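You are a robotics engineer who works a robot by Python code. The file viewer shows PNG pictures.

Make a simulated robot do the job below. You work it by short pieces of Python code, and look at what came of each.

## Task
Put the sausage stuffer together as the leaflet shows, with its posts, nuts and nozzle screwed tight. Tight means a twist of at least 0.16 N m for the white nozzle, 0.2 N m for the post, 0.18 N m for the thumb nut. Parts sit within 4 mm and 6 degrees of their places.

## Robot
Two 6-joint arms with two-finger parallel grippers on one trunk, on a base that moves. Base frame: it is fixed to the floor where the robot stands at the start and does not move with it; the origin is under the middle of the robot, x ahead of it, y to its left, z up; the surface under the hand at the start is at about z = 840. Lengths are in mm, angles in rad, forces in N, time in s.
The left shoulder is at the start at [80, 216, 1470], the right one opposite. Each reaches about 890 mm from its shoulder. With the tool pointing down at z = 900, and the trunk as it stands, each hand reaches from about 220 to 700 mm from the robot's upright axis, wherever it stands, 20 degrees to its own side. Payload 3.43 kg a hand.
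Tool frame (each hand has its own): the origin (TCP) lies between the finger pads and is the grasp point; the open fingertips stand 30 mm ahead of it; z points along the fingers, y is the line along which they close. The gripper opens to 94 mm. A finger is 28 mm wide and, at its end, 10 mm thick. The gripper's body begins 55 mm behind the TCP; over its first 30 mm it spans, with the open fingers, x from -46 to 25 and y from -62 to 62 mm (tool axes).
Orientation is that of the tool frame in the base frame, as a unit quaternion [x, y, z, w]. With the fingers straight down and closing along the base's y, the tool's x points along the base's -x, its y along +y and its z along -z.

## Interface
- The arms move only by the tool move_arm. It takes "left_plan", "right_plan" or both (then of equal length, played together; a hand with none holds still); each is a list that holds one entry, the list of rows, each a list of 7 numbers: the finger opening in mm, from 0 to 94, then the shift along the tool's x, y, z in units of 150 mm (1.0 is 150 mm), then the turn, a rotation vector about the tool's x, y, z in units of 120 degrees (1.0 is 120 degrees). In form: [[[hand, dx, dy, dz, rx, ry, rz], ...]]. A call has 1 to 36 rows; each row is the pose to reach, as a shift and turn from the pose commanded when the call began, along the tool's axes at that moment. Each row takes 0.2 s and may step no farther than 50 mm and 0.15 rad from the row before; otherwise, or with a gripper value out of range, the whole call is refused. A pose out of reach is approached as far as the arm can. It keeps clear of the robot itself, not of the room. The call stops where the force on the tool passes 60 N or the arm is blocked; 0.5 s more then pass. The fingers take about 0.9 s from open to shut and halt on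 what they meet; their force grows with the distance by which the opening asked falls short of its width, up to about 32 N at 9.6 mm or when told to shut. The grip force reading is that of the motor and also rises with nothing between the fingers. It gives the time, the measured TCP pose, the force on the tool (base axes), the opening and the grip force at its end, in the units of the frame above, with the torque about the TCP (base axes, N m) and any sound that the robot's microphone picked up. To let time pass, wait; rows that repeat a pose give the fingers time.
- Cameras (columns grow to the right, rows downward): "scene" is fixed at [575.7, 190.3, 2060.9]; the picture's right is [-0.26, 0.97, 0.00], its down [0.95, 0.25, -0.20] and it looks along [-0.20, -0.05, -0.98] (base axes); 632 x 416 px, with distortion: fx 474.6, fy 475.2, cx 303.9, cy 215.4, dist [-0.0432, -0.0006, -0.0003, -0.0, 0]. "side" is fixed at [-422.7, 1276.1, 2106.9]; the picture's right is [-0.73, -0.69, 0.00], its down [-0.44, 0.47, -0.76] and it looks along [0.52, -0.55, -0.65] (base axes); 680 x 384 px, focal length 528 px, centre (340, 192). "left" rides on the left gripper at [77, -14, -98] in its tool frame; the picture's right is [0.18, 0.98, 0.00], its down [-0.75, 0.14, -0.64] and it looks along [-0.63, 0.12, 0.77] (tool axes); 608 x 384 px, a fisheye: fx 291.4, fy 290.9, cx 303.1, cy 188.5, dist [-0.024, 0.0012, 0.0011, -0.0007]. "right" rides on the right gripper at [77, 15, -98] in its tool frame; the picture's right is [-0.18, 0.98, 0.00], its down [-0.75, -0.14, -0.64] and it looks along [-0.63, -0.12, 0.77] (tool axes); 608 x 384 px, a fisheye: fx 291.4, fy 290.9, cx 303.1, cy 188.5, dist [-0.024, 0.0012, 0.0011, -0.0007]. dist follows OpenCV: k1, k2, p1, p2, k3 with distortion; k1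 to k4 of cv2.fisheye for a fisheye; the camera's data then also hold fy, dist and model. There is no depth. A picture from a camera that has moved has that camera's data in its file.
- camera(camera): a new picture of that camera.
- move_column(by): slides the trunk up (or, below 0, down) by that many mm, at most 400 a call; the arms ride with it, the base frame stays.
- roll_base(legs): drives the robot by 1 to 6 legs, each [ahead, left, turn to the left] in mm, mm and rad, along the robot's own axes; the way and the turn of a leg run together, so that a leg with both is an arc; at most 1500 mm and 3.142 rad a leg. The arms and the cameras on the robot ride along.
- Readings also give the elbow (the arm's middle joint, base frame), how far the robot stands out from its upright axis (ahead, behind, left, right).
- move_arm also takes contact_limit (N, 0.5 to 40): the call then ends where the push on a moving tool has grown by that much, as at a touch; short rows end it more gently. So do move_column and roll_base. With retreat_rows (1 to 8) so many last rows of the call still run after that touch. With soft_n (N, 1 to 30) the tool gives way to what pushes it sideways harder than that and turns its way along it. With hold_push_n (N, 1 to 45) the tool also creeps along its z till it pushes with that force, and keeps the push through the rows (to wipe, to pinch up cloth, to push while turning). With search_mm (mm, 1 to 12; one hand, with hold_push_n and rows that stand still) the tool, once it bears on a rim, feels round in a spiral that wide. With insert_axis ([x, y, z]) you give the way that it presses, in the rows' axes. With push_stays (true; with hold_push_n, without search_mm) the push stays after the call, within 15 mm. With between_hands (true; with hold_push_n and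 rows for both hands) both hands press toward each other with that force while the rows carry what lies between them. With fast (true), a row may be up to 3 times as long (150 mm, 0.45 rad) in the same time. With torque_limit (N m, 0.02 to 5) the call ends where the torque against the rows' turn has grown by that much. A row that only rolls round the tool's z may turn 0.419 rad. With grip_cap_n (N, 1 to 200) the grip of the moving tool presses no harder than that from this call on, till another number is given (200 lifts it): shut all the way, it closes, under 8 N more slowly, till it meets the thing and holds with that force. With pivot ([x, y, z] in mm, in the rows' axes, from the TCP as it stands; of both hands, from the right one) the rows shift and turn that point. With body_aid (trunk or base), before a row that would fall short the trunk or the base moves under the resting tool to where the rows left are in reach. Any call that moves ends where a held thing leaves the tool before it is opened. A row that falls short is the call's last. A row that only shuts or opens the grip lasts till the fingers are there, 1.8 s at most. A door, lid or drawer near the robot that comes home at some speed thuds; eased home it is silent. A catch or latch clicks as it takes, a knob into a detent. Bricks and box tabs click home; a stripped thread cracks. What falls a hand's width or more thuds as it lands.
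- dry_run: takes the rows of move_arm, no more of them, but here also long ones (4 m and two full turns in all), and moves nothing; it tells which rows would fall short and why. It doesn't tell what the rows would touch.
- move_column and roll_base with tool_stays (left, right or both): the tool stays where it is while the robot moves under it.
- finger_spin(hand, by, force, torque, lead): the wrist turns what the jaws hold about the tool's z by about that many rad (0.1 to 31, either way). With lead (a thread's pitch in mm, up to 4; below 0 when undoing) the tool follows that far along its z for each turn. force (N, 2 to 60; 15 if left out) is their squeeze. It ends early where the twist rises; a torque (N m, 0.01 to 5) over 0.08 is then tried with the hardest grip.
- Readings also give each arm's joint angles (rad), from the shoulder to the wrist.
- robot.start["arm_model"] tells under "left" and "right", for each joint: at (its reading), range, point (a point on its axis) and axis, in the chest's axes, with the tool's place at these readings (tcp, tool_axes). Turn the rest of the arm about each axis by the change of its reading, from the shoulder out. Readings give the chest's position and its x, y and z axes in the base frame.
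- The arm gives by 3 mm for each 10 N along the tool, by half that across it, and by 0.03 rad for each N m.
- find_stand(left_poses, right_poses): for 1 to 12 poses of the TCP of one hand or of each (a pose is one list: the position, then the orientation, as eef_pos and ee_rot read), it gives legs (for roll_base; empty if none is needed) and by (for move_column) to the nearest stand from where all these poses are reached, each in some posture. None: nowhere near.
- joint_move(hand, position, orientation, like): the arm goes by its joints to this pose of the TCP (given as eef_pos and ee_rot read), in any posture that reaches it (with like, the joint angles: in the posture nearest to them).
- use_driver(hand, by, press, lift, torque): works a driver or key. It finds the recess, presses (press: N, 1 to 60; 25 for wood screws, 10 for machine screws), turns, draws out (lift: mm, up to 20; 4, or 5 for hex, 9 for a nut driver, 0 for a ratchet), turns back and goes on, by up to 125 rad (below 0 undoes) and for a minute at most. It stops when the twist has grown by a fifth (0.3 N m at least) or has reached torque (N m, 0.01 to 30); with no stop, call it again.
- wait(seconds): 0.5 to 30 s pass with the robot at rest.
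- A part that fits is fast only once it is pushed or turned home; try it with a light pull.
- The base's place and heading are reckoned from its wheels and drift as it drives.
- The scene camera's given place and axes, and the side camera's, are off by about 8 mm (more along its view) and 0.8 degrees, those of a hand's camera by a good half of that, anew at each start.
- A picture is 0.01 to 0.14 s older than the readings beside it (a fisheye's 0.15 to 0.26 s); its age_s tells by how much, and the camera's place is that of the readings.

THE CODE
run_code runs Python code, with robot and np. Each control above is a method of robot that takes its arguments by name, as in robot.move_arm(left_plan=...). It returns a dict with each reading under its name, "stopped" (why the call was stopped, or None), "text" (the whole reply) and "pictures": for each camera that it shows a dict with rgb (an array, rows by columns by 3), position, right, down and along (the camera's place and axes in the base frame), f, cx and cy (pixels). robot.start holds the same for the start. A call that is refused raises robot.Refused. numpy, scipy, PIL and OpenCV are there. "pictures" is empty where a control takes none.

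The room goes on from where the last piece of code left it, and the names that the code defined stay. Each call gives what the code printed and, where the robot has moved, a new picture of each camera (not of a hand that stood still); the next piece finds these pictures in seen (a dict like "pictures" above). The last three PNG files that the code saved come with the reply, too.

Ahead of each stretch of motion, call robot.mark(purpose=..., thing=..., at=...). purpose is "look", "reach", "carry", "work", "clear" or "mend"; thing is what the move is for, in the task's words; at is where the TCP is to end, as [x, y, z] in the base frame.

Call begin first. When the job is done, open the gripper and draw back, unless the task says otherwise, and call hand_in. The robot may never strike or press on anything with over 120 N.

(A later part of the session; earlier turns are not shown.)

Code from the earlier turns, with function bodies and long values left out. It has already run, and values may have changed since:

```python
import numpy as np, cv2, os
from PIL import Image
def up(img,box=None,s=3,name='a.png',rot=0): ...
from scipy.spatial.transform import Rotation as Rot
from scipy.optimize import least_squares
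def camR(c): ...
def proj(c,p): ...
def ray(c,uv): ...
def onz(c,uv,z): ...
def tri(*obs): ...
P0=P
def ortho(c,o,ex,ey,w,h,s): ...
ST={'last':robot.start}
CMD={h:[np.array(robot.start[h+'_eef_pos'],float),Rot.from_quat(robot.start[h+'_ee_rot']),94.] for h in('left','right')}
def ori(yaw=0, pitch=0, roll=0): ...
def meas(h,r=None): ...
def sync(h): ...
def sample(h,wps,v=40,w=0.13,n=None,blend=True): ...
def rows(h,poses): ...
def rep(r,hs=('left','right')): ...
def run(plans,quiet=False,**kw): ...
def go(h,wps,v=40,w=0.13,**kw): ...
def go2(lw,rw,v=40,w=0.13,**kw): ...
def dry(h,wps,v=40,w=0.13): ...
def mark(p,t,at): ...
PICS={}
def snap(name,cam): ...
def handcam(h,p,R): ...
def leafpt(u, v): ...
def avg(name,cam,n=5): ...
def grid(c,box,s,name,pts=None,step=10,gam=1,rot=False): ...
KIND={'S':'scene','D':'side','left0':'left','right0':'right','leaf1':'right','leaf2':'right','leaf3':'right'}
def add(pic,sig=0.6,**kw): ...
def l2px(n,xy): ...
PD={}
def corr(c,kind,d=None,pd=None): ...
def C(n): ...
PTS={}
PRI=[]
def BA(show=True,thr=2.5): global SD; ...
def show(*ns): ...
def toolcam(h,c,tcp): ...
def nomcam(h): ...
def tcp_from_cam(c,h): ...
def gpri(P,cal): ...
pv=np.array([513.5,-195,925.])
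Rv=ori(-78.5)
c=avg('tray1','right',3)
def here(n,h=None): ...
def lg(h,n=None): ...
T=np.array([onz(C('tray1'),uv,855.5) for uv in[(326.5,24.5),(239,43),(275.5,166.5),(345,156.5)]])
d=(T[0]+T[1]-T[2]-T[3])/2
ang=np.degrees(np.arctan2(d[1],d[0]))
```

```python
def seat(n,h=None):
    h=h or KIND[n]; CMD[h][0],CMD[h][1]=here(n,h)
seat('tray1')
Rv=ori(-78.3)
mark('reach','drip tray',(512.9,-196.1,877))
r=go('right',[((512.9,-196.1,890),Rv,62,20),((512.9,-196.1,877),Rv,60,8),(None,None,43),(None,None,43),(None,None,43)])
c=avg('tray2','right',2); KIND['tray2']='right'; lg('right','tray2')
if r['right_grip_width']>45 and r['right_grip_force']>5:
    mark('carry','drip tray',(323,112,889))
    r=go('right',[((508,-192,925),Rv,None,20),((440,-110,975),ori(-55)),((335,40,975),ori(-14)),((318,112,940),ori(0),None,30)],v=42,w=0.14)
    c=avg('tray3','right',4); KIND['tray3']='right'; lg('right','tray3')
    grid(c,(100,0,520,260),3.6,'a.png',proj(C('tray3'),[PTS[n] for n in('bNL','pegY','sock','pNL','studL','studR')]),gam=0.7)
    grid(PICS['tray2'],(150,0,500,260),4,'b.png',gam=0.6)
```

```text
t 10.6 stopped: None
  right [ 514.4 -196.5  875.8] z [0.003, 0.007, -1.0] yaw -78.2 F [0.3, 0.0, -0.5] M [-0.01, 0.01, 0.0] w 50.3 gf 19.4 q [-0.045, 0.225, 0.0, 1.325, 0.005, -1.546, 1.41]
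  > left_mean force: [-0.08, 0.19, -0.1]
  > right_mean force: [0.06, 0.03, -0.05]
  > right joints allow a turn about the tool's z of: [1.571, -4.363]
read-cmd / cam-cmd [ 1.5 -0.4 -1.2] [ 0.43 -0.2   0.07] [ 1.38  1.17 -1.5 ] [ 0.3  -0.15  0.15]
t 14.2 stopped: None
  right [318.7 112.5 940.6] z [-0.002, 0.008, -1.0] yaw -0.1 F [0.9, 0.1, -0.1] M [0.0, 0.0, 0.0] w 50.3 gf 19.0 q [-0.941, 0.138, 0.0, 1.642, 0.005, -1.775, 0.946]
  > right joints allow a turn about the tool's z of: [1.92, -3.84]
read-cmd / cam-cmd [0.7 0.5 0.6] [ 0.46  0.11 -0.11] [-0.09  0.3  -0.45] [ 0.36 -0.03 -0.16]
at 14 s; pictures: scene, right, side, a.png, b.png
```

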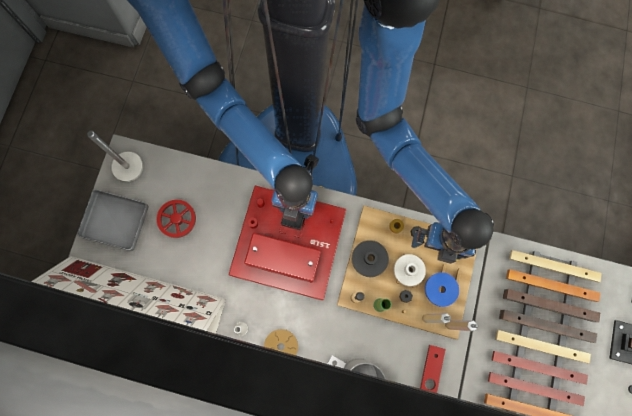

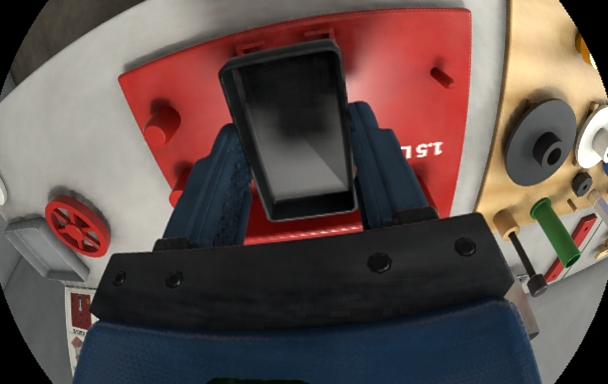

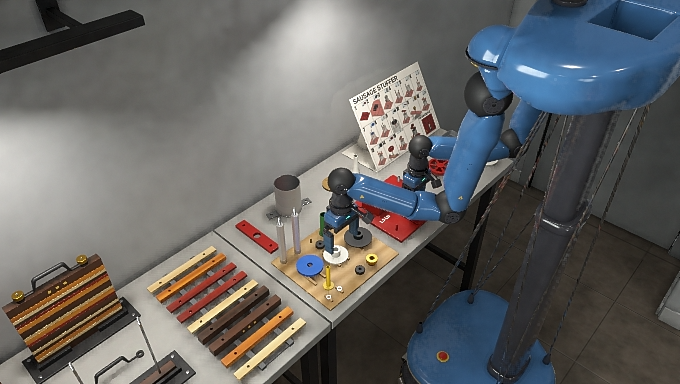

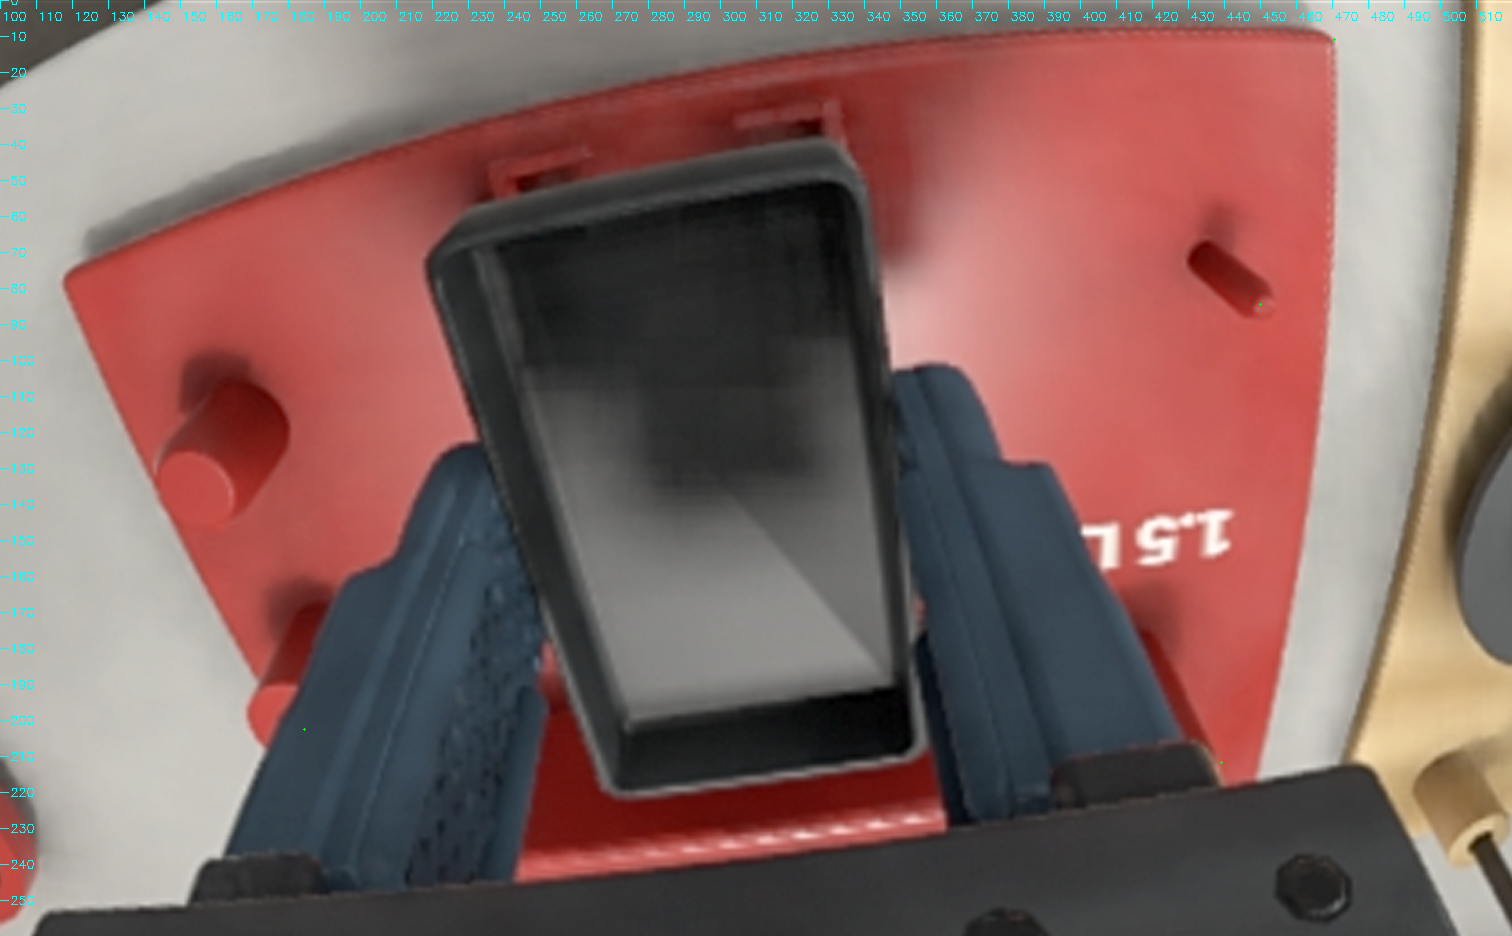

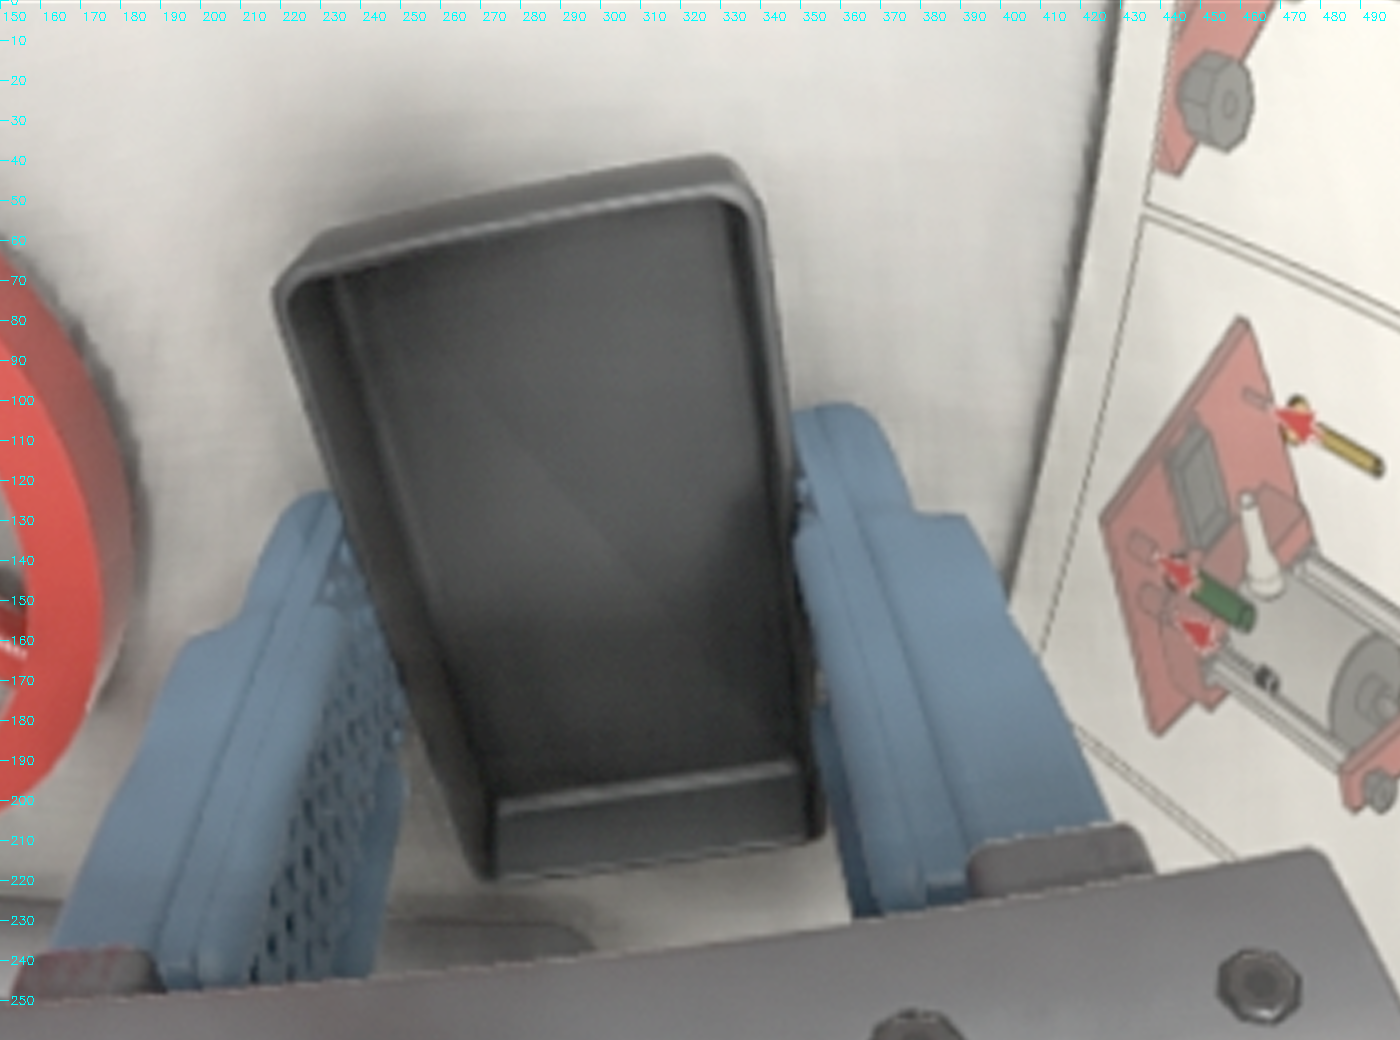

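```python
add('tray3',0.7,bNL=(470.3,11),pegY=(451,85.3),bNR=(117.5,78.5),pegG=(154.7,135.5),frR=(236,45.5),frL=(333,27.7))
add('S',0.4,pegG=(259.7,201.2)); add('S',0.9,frR=(287.8,195.6),frL=(310.2,200.6))
def bpri(P,cal):
    return np.array([(P['bNL'][2]-P['bNR'][2])/.3,(P['bNL'][2]-P['bFL'][2])/.3,(P['bNL'][2]-P['bFR'][2])/.3,(P['frR'][2]-P['frL'][2])/.3,(P['frR'][2]-P['bNL'][2]-4)/2,(P['studL'][2]-P['studR'][2])/.3,(P['pFL'][2]-P['pFR'][2])/.3,(P['pFL'][2]-P['pNL'][2])/.3,(P['post1'][2]-P['post2'][2])/.3])
PRI[:]=[gpri,bpri]
BA(); show('bNL','bNR','bFL','bFR','frR','frL','pegG','pegY','sock','studL','studR','pFL','pFR','pNL'); lg('right','tray3')
def TC(h): return C('TR' if h=='right' else 'TL')
T=np.array([onz(TC('right'),uv,20) for uv in[(217,70.5),(338.5,44.5),(357,209.5),(268.5,222)]]); print(T,T.mean(0))
o=ortho(C('S'),(255,60,856),(0,1,0),(1,0,0),110,140,8)
for k in range(0,140,10): cv2.putText(o,str(255+k),(0,k*8+4),0,0.4,(0,255,255),1)
for k in range(0,110,10): cv2.putText(o,str(60+k),(k*8,20),0,0.4,(0,255,255),1); cv2.line(o,(k*8,0),(k*8,8),(0,255,255))
Image.fromarray(o).save('a.png')
grid(PICS['tray3'],(470,60,608,320),5,'b.png',proj(C('tray3'),[PTS[n] for n in('lid','white','nutA','barN','barC')]),gam=0.7)
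```

```text
scene [ 7.93 -2.76 -1.85] [0.57 0.31 0.06] +- [6.29 5.86 2.37] [0.28 0.29 0.1 ]
side [2.08 0.3  6.4 ] [0.13 0.23 0.32] +- [5.01 5.25 5.22] [0.16 0.15 0.17]
left [ 0.86 -1.46 -0.82] [ 0.01  0.14 -0.03] +- [0.69 0.88 1.16] [0.2  0.15 0.12]
right [2.44 3.37 5.31] [-0.28  0.22 -0.22] +- [0.6  0.8  0.98] [0.2  0.13 0.1 ]
  res right0 lf6 [-0.07  2.15]
  res right0 lf49 [ 1.56 -0.67]
cost 47.7 633
bNL [268.4 236.8 854.4] [0.9 0.9 1.4]
bNR [268.7 -11.5 854.4] [1.  1.2 1.4]
bFL [510.5 237.6 854.4] [1.1 1.  1.4]
bFR [511.2  -9.8 854.4] [1.  1.  1.4]
frR [274.4  82.8 858.8] [0.9 1.  2.3]
frL [275.1 142.  858.8] [0.9 0.8 2.3]
pegG [312.2  17.3 880.2] [1.  1.2 2.1]
pegY [313.  208.6 878.7] [0.8 0.9 1.4]
sock [370.   14.7 884.4] [1.2 1.3 2.9]
studL [437.8 183.7 920.3] [1.1 1.2 1.7]
studR [437.4  43.1 920.4] [1.2 1.2 1.7]
pFL [474.5 199.8 900.2] [1.2 1.1 1.6]
pFR [474.6  27.1 900.2] [1.2 1.2 1.6]
pNL [400.4 200.1 900.2] [1.1 1.1 1.6]
read-cmd / cam-cmd [0.7 0.5 0.6] [ 0.46  0.11 -0.11] [-0.22  0.59 -0.71] [ 0.41 -0.01 -0.19]
[[ 44.21 -25.65  20.  ]
 [ 45.02  25.18  20.  ]
 [-46.41  25.24  20.  ]
 [-47.29 -26.35  20.  ]] [-1.12 -0.4  20.  ]
at 14 s; pictures: a.png, b.png
```

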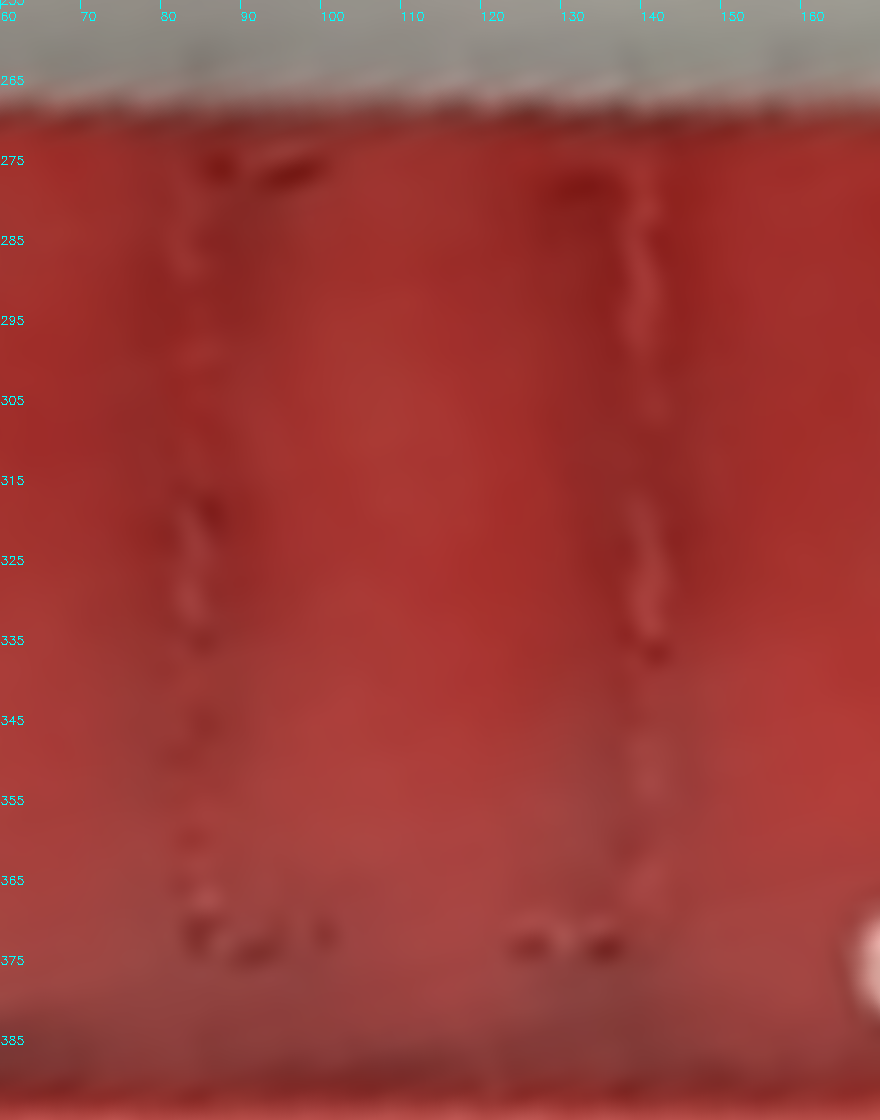

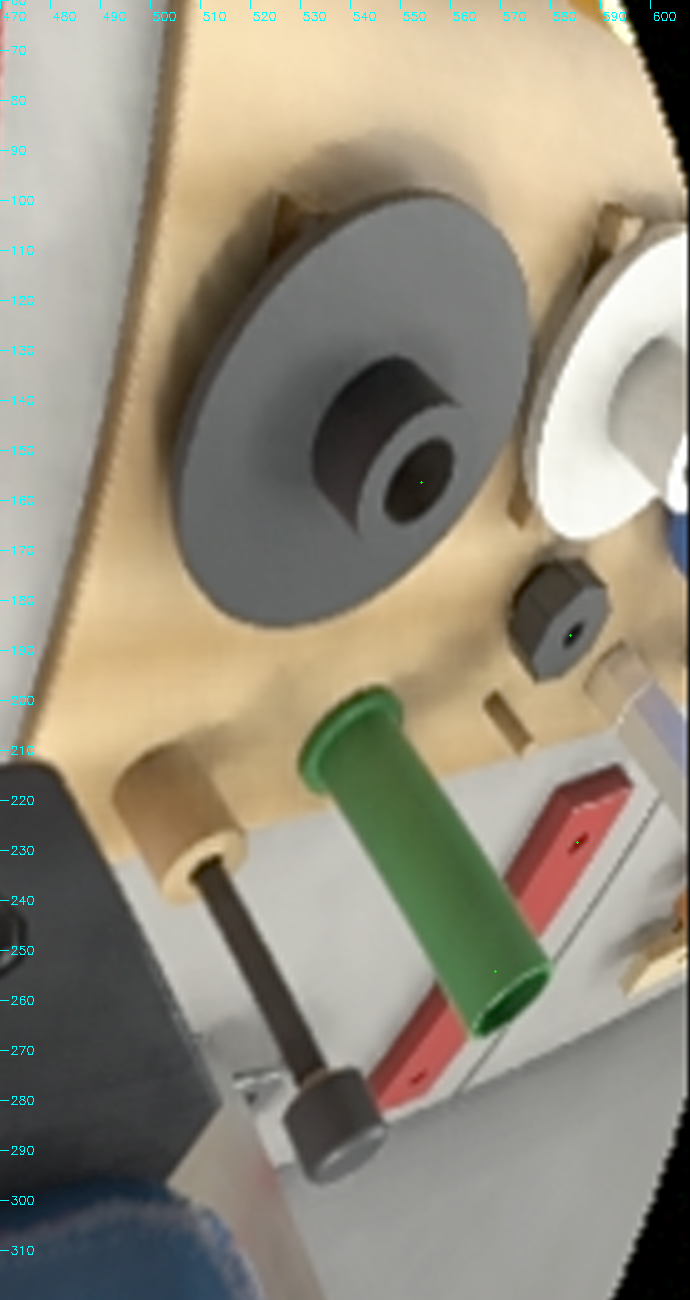

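```python
add('tray3',0.7,lid=(553.7,156),nutA=(584.7,187),barN=(585.5,228.5),green=(572,260),prick=(539.5,289.5))
add('S',0.4,green=(385.9,303.7),prick=(359.7,295.9))
def nudge(h,n=None,a=0.6):
    p,R=meas(h)
    if n:
        q,Q=here(n); p=0.35*p+0.65*q; R=Rot.from_rotvec(0.5*(Q*R.inv()).as_rotvec())*R
    CMD[h][0]=CMD[h][0]+a*(p-CMD[h][0]); CMD[h][1]=Rot.from_rotvec(a*(R*CMD[h][1].inv()).as_rotvec())*CMD[h][1]
nudge('right','tray3')
mark('carry','drip tray',(323.1,113.1,890))
r=go('right',[((323.1,113.1,908),ori(-0.3),None,20),((323.1,113.1,900),None,None,8)],quiet=True)
r=go('right',[((323.1,113.1,885),None,None,3)],contact_limit=4)
c=avg('tray4','right',2); KIND['tray4']='right'
grid(c,(150,0,450,260),4.5,'a.png',gam=0.6)
```

```text
t 16.4 stopped: stopped in row 2 (right hand): the force on the tool changed by as much as was asked; the commanded pose now lies on the row's line, as far along as the tool got
  right [322.5 112.5 896.9] z [-0.0, -0.002, -1.0] yaw -0.2 F [-0.2, 0.6, 1.1] M [-0.01, 0.05, -0.03] w 50.3 gf 20.0 q [-0.934, 0.145, 0.0, 1.501, 0.0, -1.648, 0.937]
  > right joints allow a turn about the tool's z of: [1.92, -3.84]
  > stopped in row 2 (right hand): the force on the tool changed by as much as was asked; the commanded pose now lies on the row's line, as far along as the tool got
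at 16 s; pictures: scene, right, side, a.png
```

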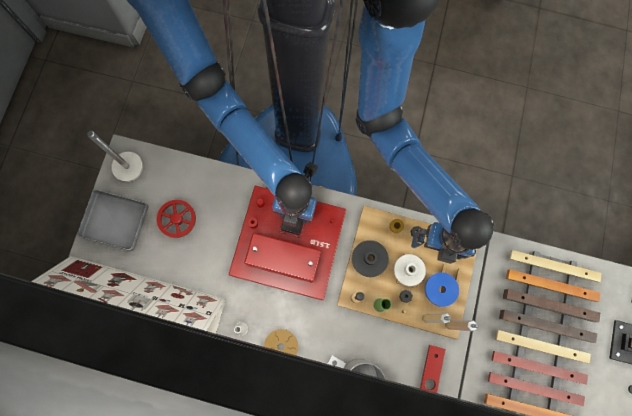

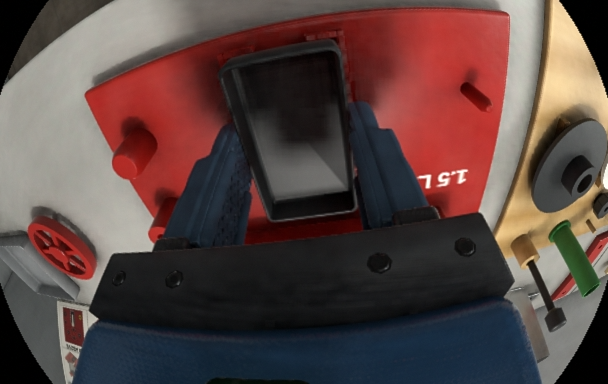

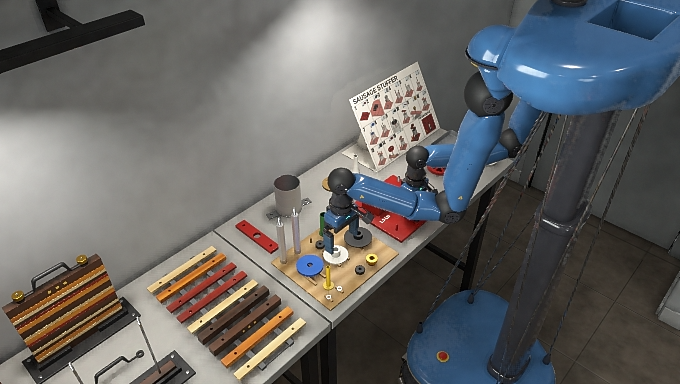

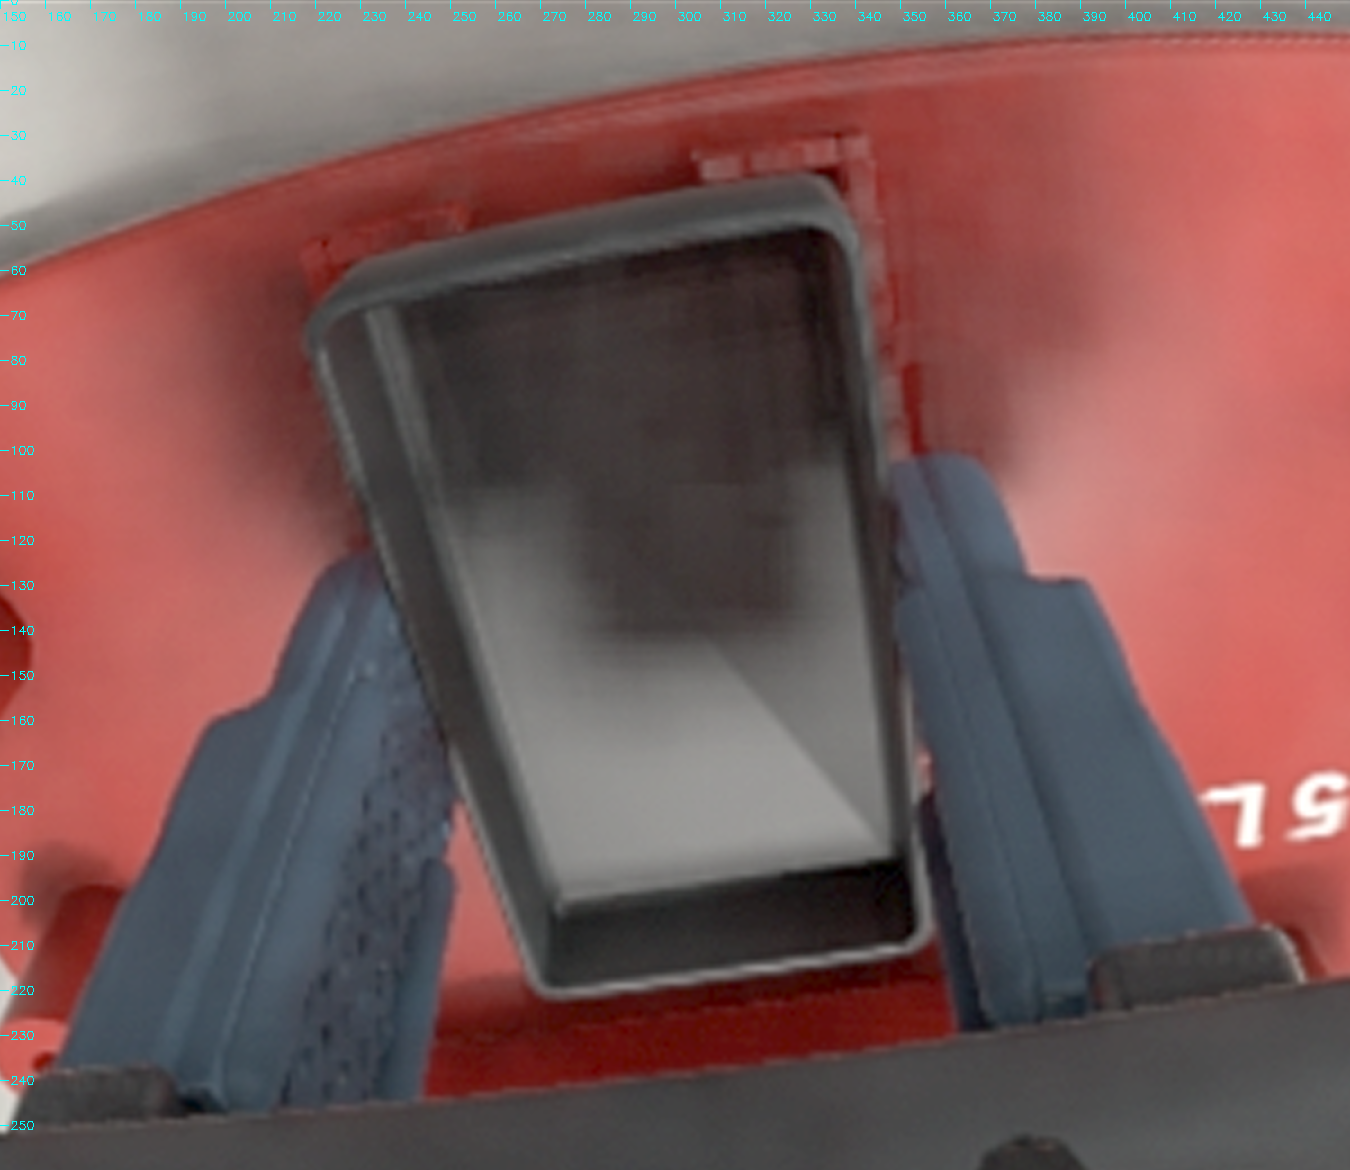

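```python
add('tray4',0.7,bNL=(509.5,14),bNR=(85,93.5),pegG=(125,165.5),pegY=(487,104),frR=(217,54.5),frL=(342,29.5))
BA(False); show('bNL','frR','frL'); print(here('tray4')[0])
cc=C('tray4')
for z in(858,860,862):
    print(z,'rail outer',onz(cc,(322,32),z),'rail inner',onz(cc,(322,36.3),z),'tray bottom near',onz(cc,(322,39.5),z),onz(cc,(240,55.3),z),'railR in',onz(cc,(240,54),z))
r=robot.wait(seconds=0.5); ST['last']=r; rep(r,['right'])
grid(PICS['tray4'],(200,15,370,110),9,'a.png',gam=0.7)
```

```text
res right0 lf6 [-0.07  2.21]
  res right0 lf49 [ 1.56 -0.67]
cost 53.9 665
bNL [268.2 237.3 854.4] [0.8 0.8 1.3]
frR [274.7  82.8 859.4] [0.8 0.9 2.2]
frL [275.  142.  859.4] [0.8 0.7 2.3]
[322.86 112.42 898.05]
858 rail outer [275.22 132.85 858.  ] rail inner [277.3  132.51 858.  ] tray bottom near [278.86 132.25 858.  ] [278.58  93.09 858.  ] railR in [277.94  93.26 858.  ]
860 rail outer [274.88 132.79 860.  ] rail inner [276.94 132.45 860.  ] tray bottom near [278.47 132.2  860.  ] [278.2   93.61 860.  ] railR in [277.56  93.78 860.  ]
862 rail outer [274.54 132.73 862.  ] rail inner [276.57 132.39 862.  ] tray bottom near [278.08 132.14 862.  ] [277.81  94.13 862.  ] railR in [277.19  94.3  862.  ]
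t 16.9 stopped: None
  right [322.9 113.  897.6] z [-0.0, -0.002, -1.0] yaw -0.2 F [-0.1, 0.2, 1.6] M [-0.01, 0.06, 0.02] w 50.3 gf 19.5 q [-0.935, 0.148, 0.0, 1.499, 0.0, -1.648, 0.941]
  > left_mean force: [0.01, 0.14, 0.36]
  > right_mean force: [-0.04, -0.07, 0.47]
at 17 s; pictures: scene, side, a.png
```

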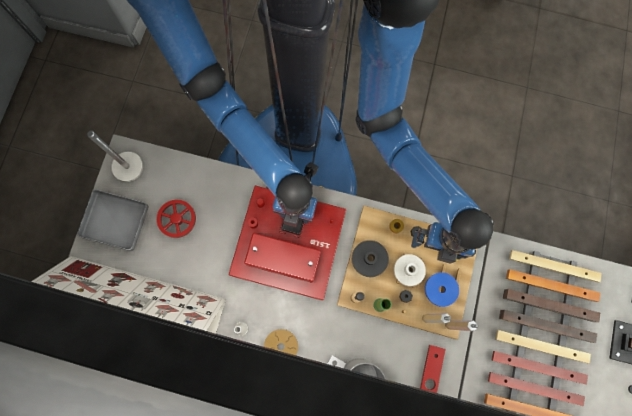

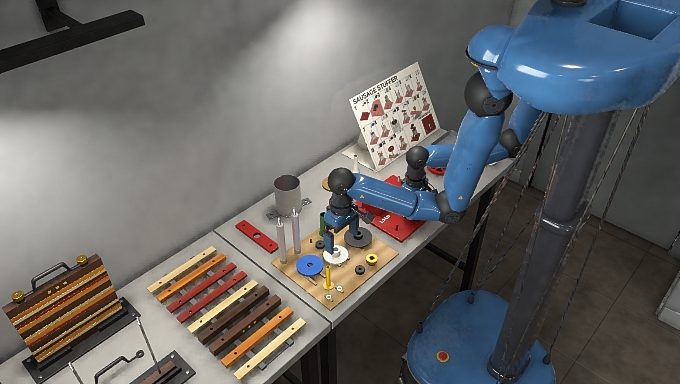

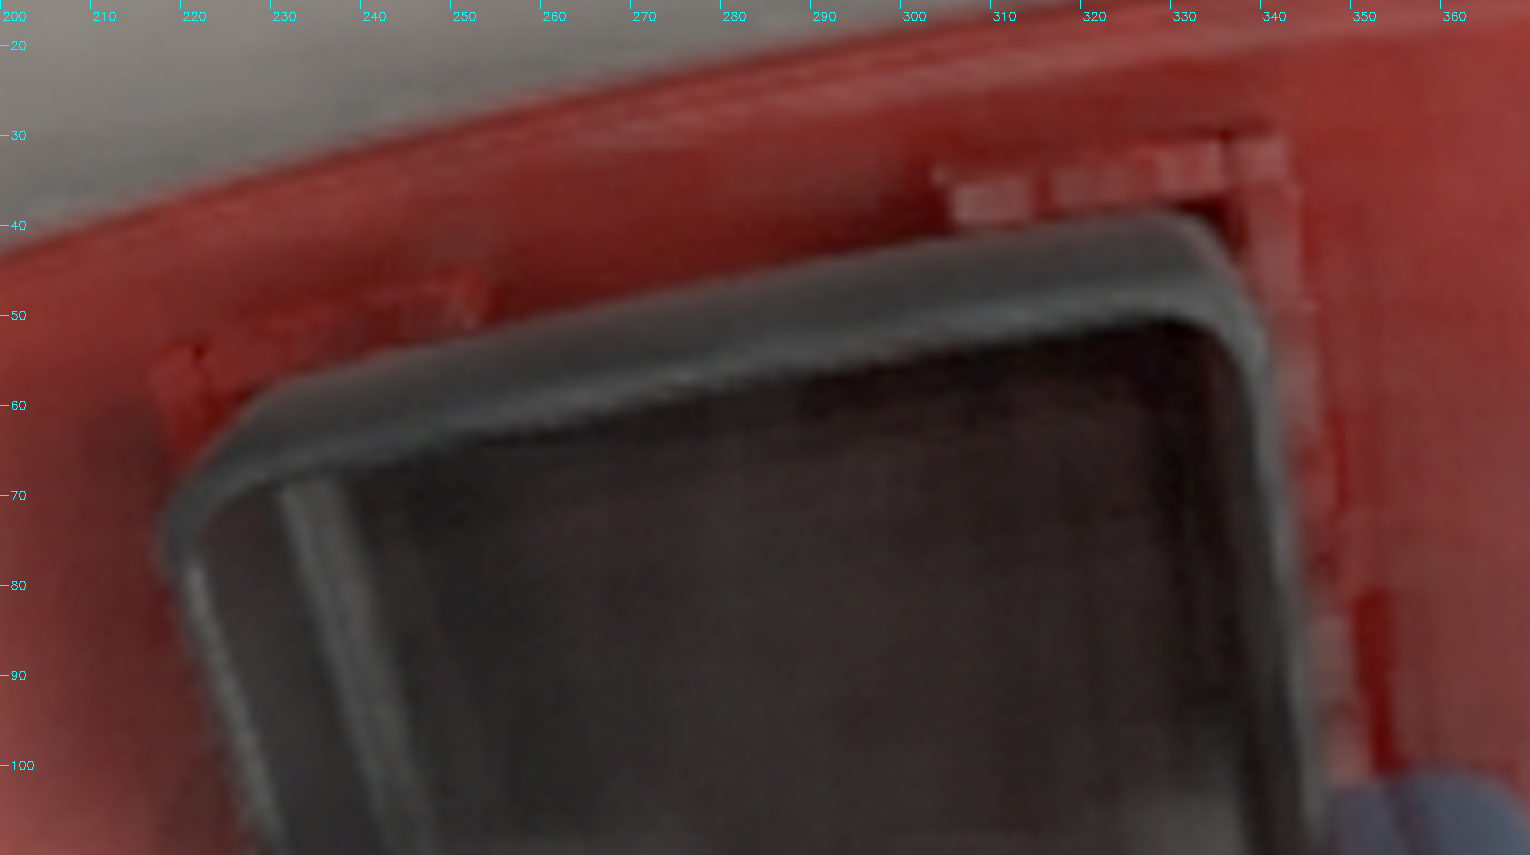

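```python
p=CMD['right'][0].copy()
r=go('right',[(p+[1.2,0,0],None,None,3),(p+[1.2,0,-11],None,None,2)],contact_limit=5)
c=avg('tray5','right',2); KIND['tray5']='right'; print(here('tray5')[0])
grid(c,(180,15,400,240),5,'a.png',gam=0.6)
```

```text
t 18.4 stopped: stopped in row 5 (right hand): the force on the tool changed by as much as was asked; the commanded pose now lies on the row's line, as far along as the tool got
  right [326.4 113.7 898. ] z [-0.006, 0.002, -1.0] yaw 0.1 F [0.1, -0.2, 0.8] M [0.02, 0.04, 0.0] w 50.3 gf 19.5 q [-0.932, 0.15, 0.0, 1.494, 0.005, -1.644, 0.93]
  > right joints allow a turn about the tool's z of: [1.92, -3.84]
  > stopped in row 5 (right hand): the force on the tool changed by as much as was asked; the commanded pose now lies on the row's line, as far along as the tool got
[323.94 115.08 896.79]
at 18 s; pictures: scene, side, a.png
```

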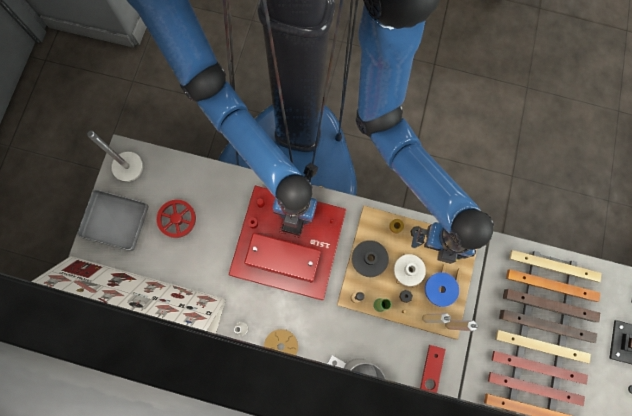

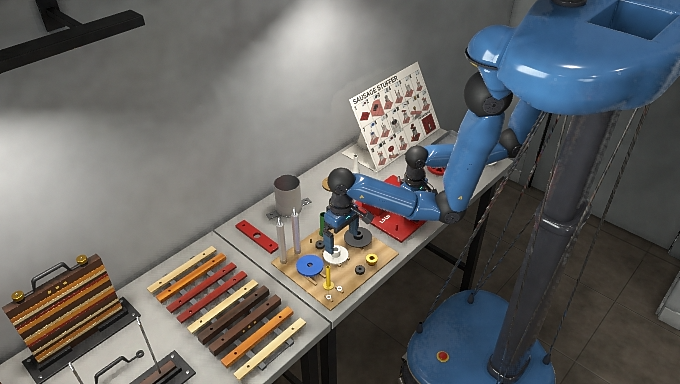

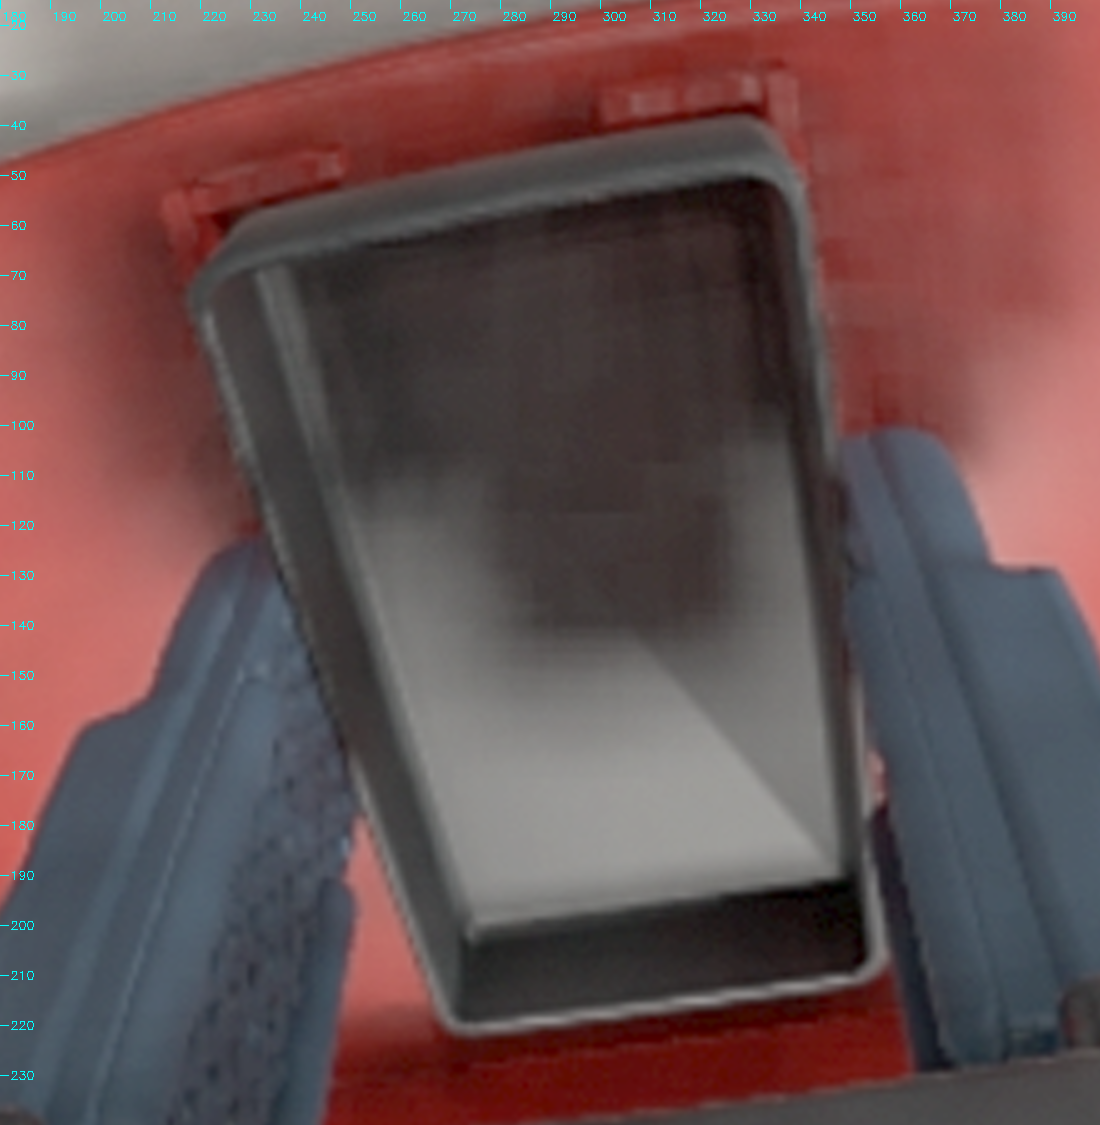

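```python
def still(h,n=3,g=None):
    p,R,g0=CMD[h]; return [(p,R,g0 if g is None else g)]*n
def search(h,push=8,mm=4,n=3,**kw):
    return run({h:still(h,n)},hold_push_n=push,search_mm=mm,**kw)
mark('work','drip tray',(323.3,113,890))
r=search('right',6,4)
c=avg('tray6','right',2); KIND['tray6']='right'; print(here('tray6')[0])
grid(c,(180,15,400,240),5,'a.png',gam=0.6)
```

```text
t 23.2 stopped: stopped in row 3 (right hand): it sank and bears again, or is held from two sides; the commanded pose is now the measured one
  right [325.6 113.  890.6] z [-0.004, 0.002, -1.0] yaw 0.2 F [0.2, 0.6, 1.3] M [0.0, 0.01, -0.02] w 50.3 gf 19.9 q [-0.927, 0.148, 0.0, 1.477, 0.003, -1.627, 0.922]
  > left_mean force: [0.03, -0.09, 0.0]
  > right_mean force: [-1.03, -0.11, 4.63]
  > right joints allow a turn about the tool's z of: [2.094, -3.84]
  > the right tool went since the first touch: [1.1, -2.9, -6.1]
  > stopped in row 3 (right hand): it sank and bears again, or is held from two sides; the commanded pose is now the measured one
[326.38 112.31 892.17]
at 23 s; pictures: scene, right, side, a.png
```

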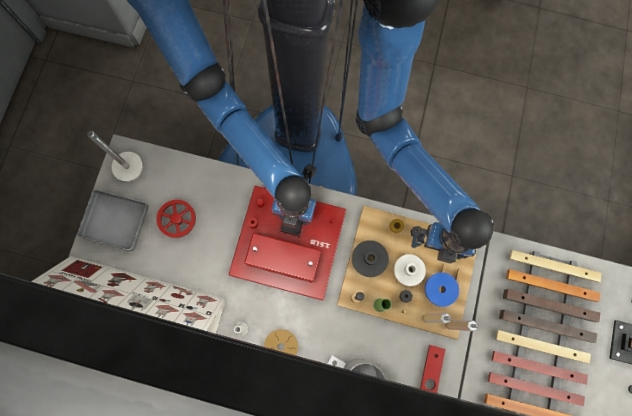

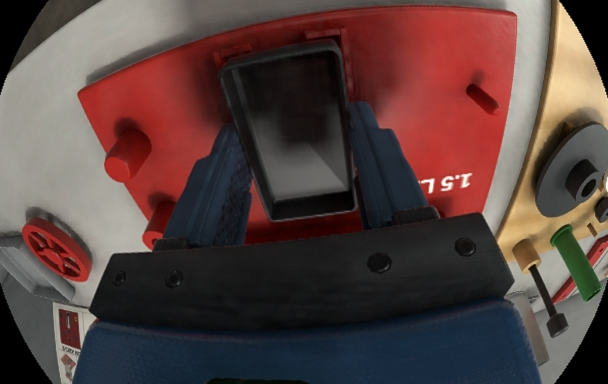

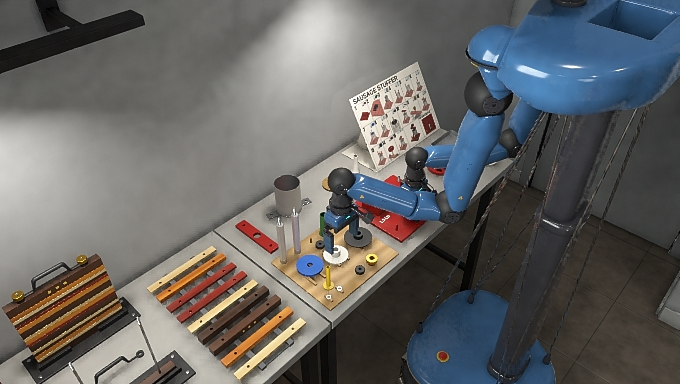

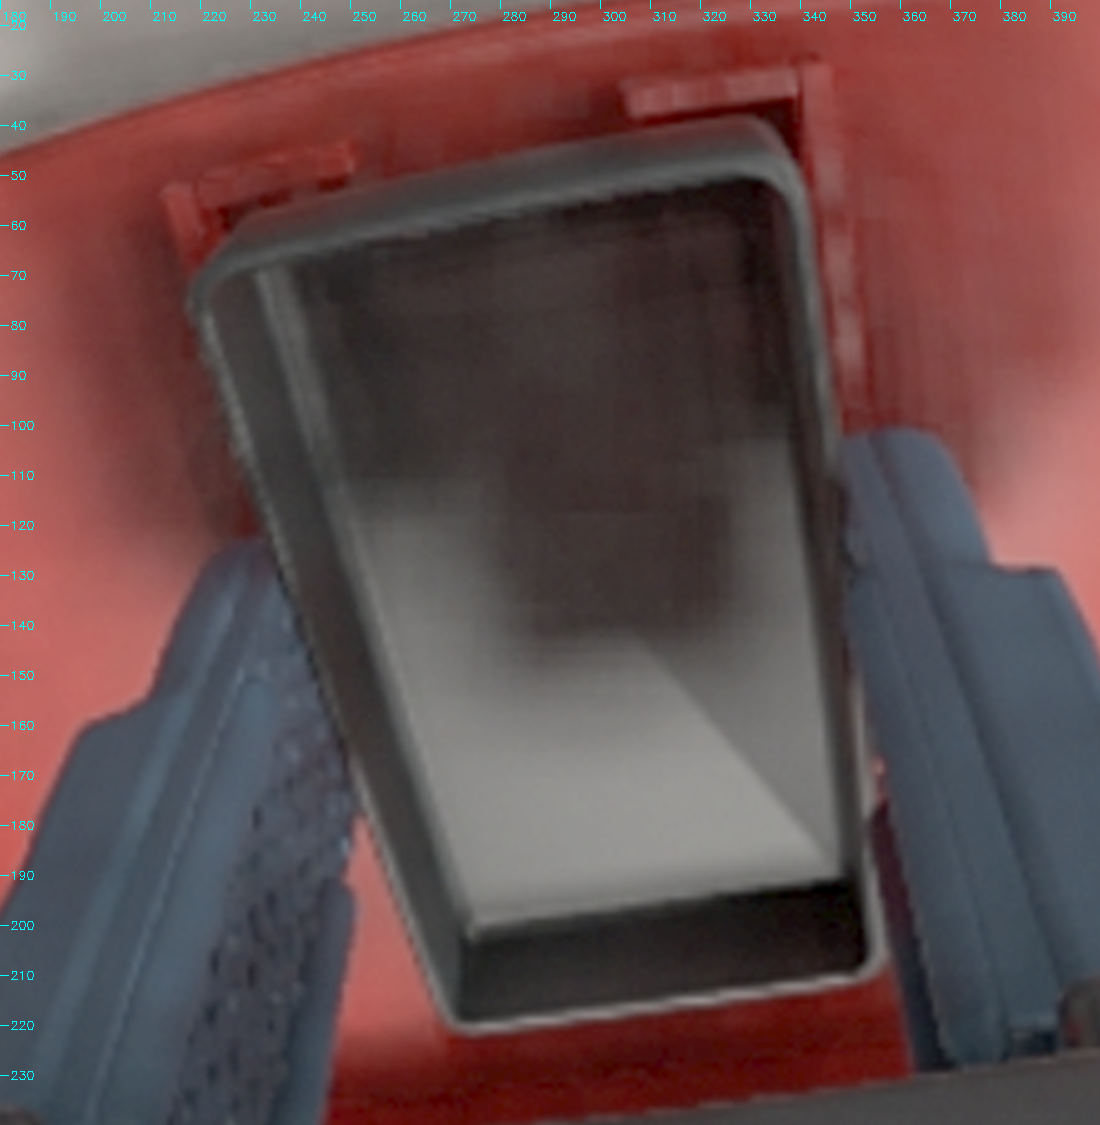

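```python
AM=robot.start['arm_model']; JI=[0,1,3,4,5,6]
def fk(h,q,chest=(0,0,1468.2),hd=0,links=False):
    m=AM[h]; R=np.eye(3); t=np.zeros(3); pts=[]
    for j in JI:
        a=np.array(m['axis'][j]); a=a/np.linalg.norm(a); p=np.array(m['point'][j])
        pts.append(R@p+t)
        Rj=Rot.from_rotvec(a*(q[j]-m['at'][j])).as_matrix(); t=t+R@(p-Rj@p); R=R@Rj
    H=Rot.from_euler('z',hd).as_matrix()
    P_=H@(R@np.array(m['tcp'])+t)+chest; Rm=H@R@np.array(m['tool_axes']).T
    if links: return P_,Rot.from_matrix(Rm),[H@x+chest for x in pts]
    return P_,Rot.from_matrix(Rm)
def ik(h,p,R,chest=(0,0,1468.2),hd=0,q0=None,pr=True):
    m=AM[h]; lo=np.array([m['range'][j][0] for j in JI]); hi=np.array([m['range'][j][1] for j in JI])
    q0=np.array(ST['last'][h+'_joint angles'] if q0 is None else q0,float)
    def f(x):
        q=np.zeros(7); q[JI]=x; P_,Q=fk(h,q,chest,hd); return np.r_[P_-p,300*(Q*R.inv()).as_rotvec()]
    s=least_squares(f,np.clip(q0[JI],lo+1e-3,hi-1e-3),bounds=(lo,hi),max_nfev=60)
    q=np.zeros(7); q[JI]=s.x; e=np.linalg.norm(s.fun)
    if pr: print(h,np.round(p),'q',q[JI].round(2),'err %.1f'%e,'elbow',fk(h,q,chest,hd,True)[2][2].round())
    return q,e
r=ST['last']; print(r['chest position'],r['trunk travel left (down, up)'],fk('right',r['right_joint angles'],r['chest position'])[0],r['right_eef_pos'])
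BA(False); show('cyl','earR','noz','green','prick')
c0=C('right0')
print('table back',[onz(c0,uv,840).round() for uv in[(300,197.5),(385,190),(500,173.5),(600,156)]])
rim=[(541.7,178),(551,189),(570,181),(583,163),(587,145),(583,135),(576,131.7),(562,137),(549,152)]
def circ(c,uvs,z):
    Q=np.array([onz(c,uv,z)[:2] for uv in uvs]); A=np.c_[2*Q,np.ones(len(Q))]; s=np.linalg.lstsq(A,(Q**2).sum(1),rcond=None)[0]
    rr=np.sqrt(s[2]+s[0]**2+s[1]**2); return s[:2].round(1),round(2*rr,1),(np.linalg.norm(Q-s[:2],axis=1)-rr).round(1)
print('rim',circ(c0,rim,958))
q,_=ik('right',np.array([632,58,1080.]),ori(0)); ik('right',np.array([632,58,874.]),ori(0),(0,0,1343),q0=q)
q,_=ik('left',np.array([670,371,1140.]),ori(166),q0=[.26,.9,0,1,0,-1.9,2.6]); ik('left',np.array([670,371,950.]),ori(166),(0,0,1343),q0=q)
ik('left',np.array([438,113,1040.]),ori(0),(0,0,1503));
```

```text
[-0.2, -0.8, 1469.8] [-801.0, 39.0] [324.49 110.78 892.31] [325.6, 113.0, 890.6]
  res right0 lf6 [-0.07  2.21]
  res right0 lf49 [ 1.56 -0.67]
cost 53.9 665
cyl [669.6 370.6 958.3] [1.7 1.9 2. ]
earR [652.4 303.4 843.7] [1.4 1.2 2.3]
noz [631.5  58.1 924.5] [1.2 0.9 1.9]
green [486.9 380.4 932. ] [1.3 1.2 1.7]
prick [485.8 315.1 949.6] [1.2 1.1 1.6]
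table back [array([771.,  20., 840.]), array([780., 150., 840.]), array([782., 362., 840.]), array([779., 680., 840.])]
rim (array([672.5, 375.1]), np.float64(90.8), array([-1.5, -1.2,  1.5,  0.9, -0.6, -1.6, -0.6,  1.4,  1.5]))
right [ 632.   58. 1080.] q [-0.46  0.85  0.91 -0.   -1.77  0.46] err 0.0 elbow [ 347.  -84. 1259.]
right [632.  58. 874.] q [-0.46  0.88  0.61 -0.   -1.49  0.46] err 0.0 elbow [ 351.  -81. 1140.]
left [ 670.  371. 1140.] q [ 0.26  0.87  1.07 -0.   -1.94  2.64] err 0.0 elbow [ 371.  292. 1264.]
left [670. 371. 950.] q [ 0.26  0.83  0.95 -0.   -1.78  2.64] err 0.0 elbow [ 362.  290. 1126.]
left [ 438.  113. 1040.] q [-0.28  0.09  1.92  0.   -2.    0.28] err 0.0 elbow [ 146.  197. 1145.]
at 23 s; pictures: none, as the robot has not moved
```

```python
p=CMD['right'][0].copy()
mark('clear','drip tray',p+[10,0,70])
r=go('right',[(p,None,58),(p,None,62),(p+[0,0,25],None,62,25),((345,110,975),ori(0),62)],quiet=True)
c=avg('tray7','right',3); KIND['tray7']='right'
grid(c,(100,0,520,260),3.6,'a.png',proj(C('tray7'),[PTS[n] for n in('bNL','pegY','sock','pNL','studL','studR','pegG')]),gam=0.7)
mark('reach','white nozzle',(631.5,58,1080))
r=go('right',[((430,98,1010),ori(0),60)],quiet=True)
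c=avg('ped1','right',3); KIND['ped1']='right'
grid(c,(100,0,520,260),3.6,'b.png',proj(C('ped1'),[PTS[n] for n in('pegY','sock','pNL','pFL','pFR','studL','studR','bFL','bFR')]),gam=0.7)
r=go('right',[((631.5,58,1080),ori(0),56)])
c=avg('noz1','right',3); KIND['noz1']='right'
```

```text
!! off aim right [-0.7  1.   4.2] 0.009165087234660306
t 28.4 stopped: None
  right [ 630.8   59.  1084.2] z [0.002, 0.004, -1.0] yaw 0.5 F [-0.3, -0.6, 0.7] M [0.0, -0.05, 0.01] w 56.1 gf 0.0 q [-0.461, 0.85, 0.0, 0.93, 0.002, -1.778, 0.454]
  > right joints allow a turn about the tool's z of: [2.443, -3.316]
at 28 s; pictures: scene, right, side, a.png, b.png
```

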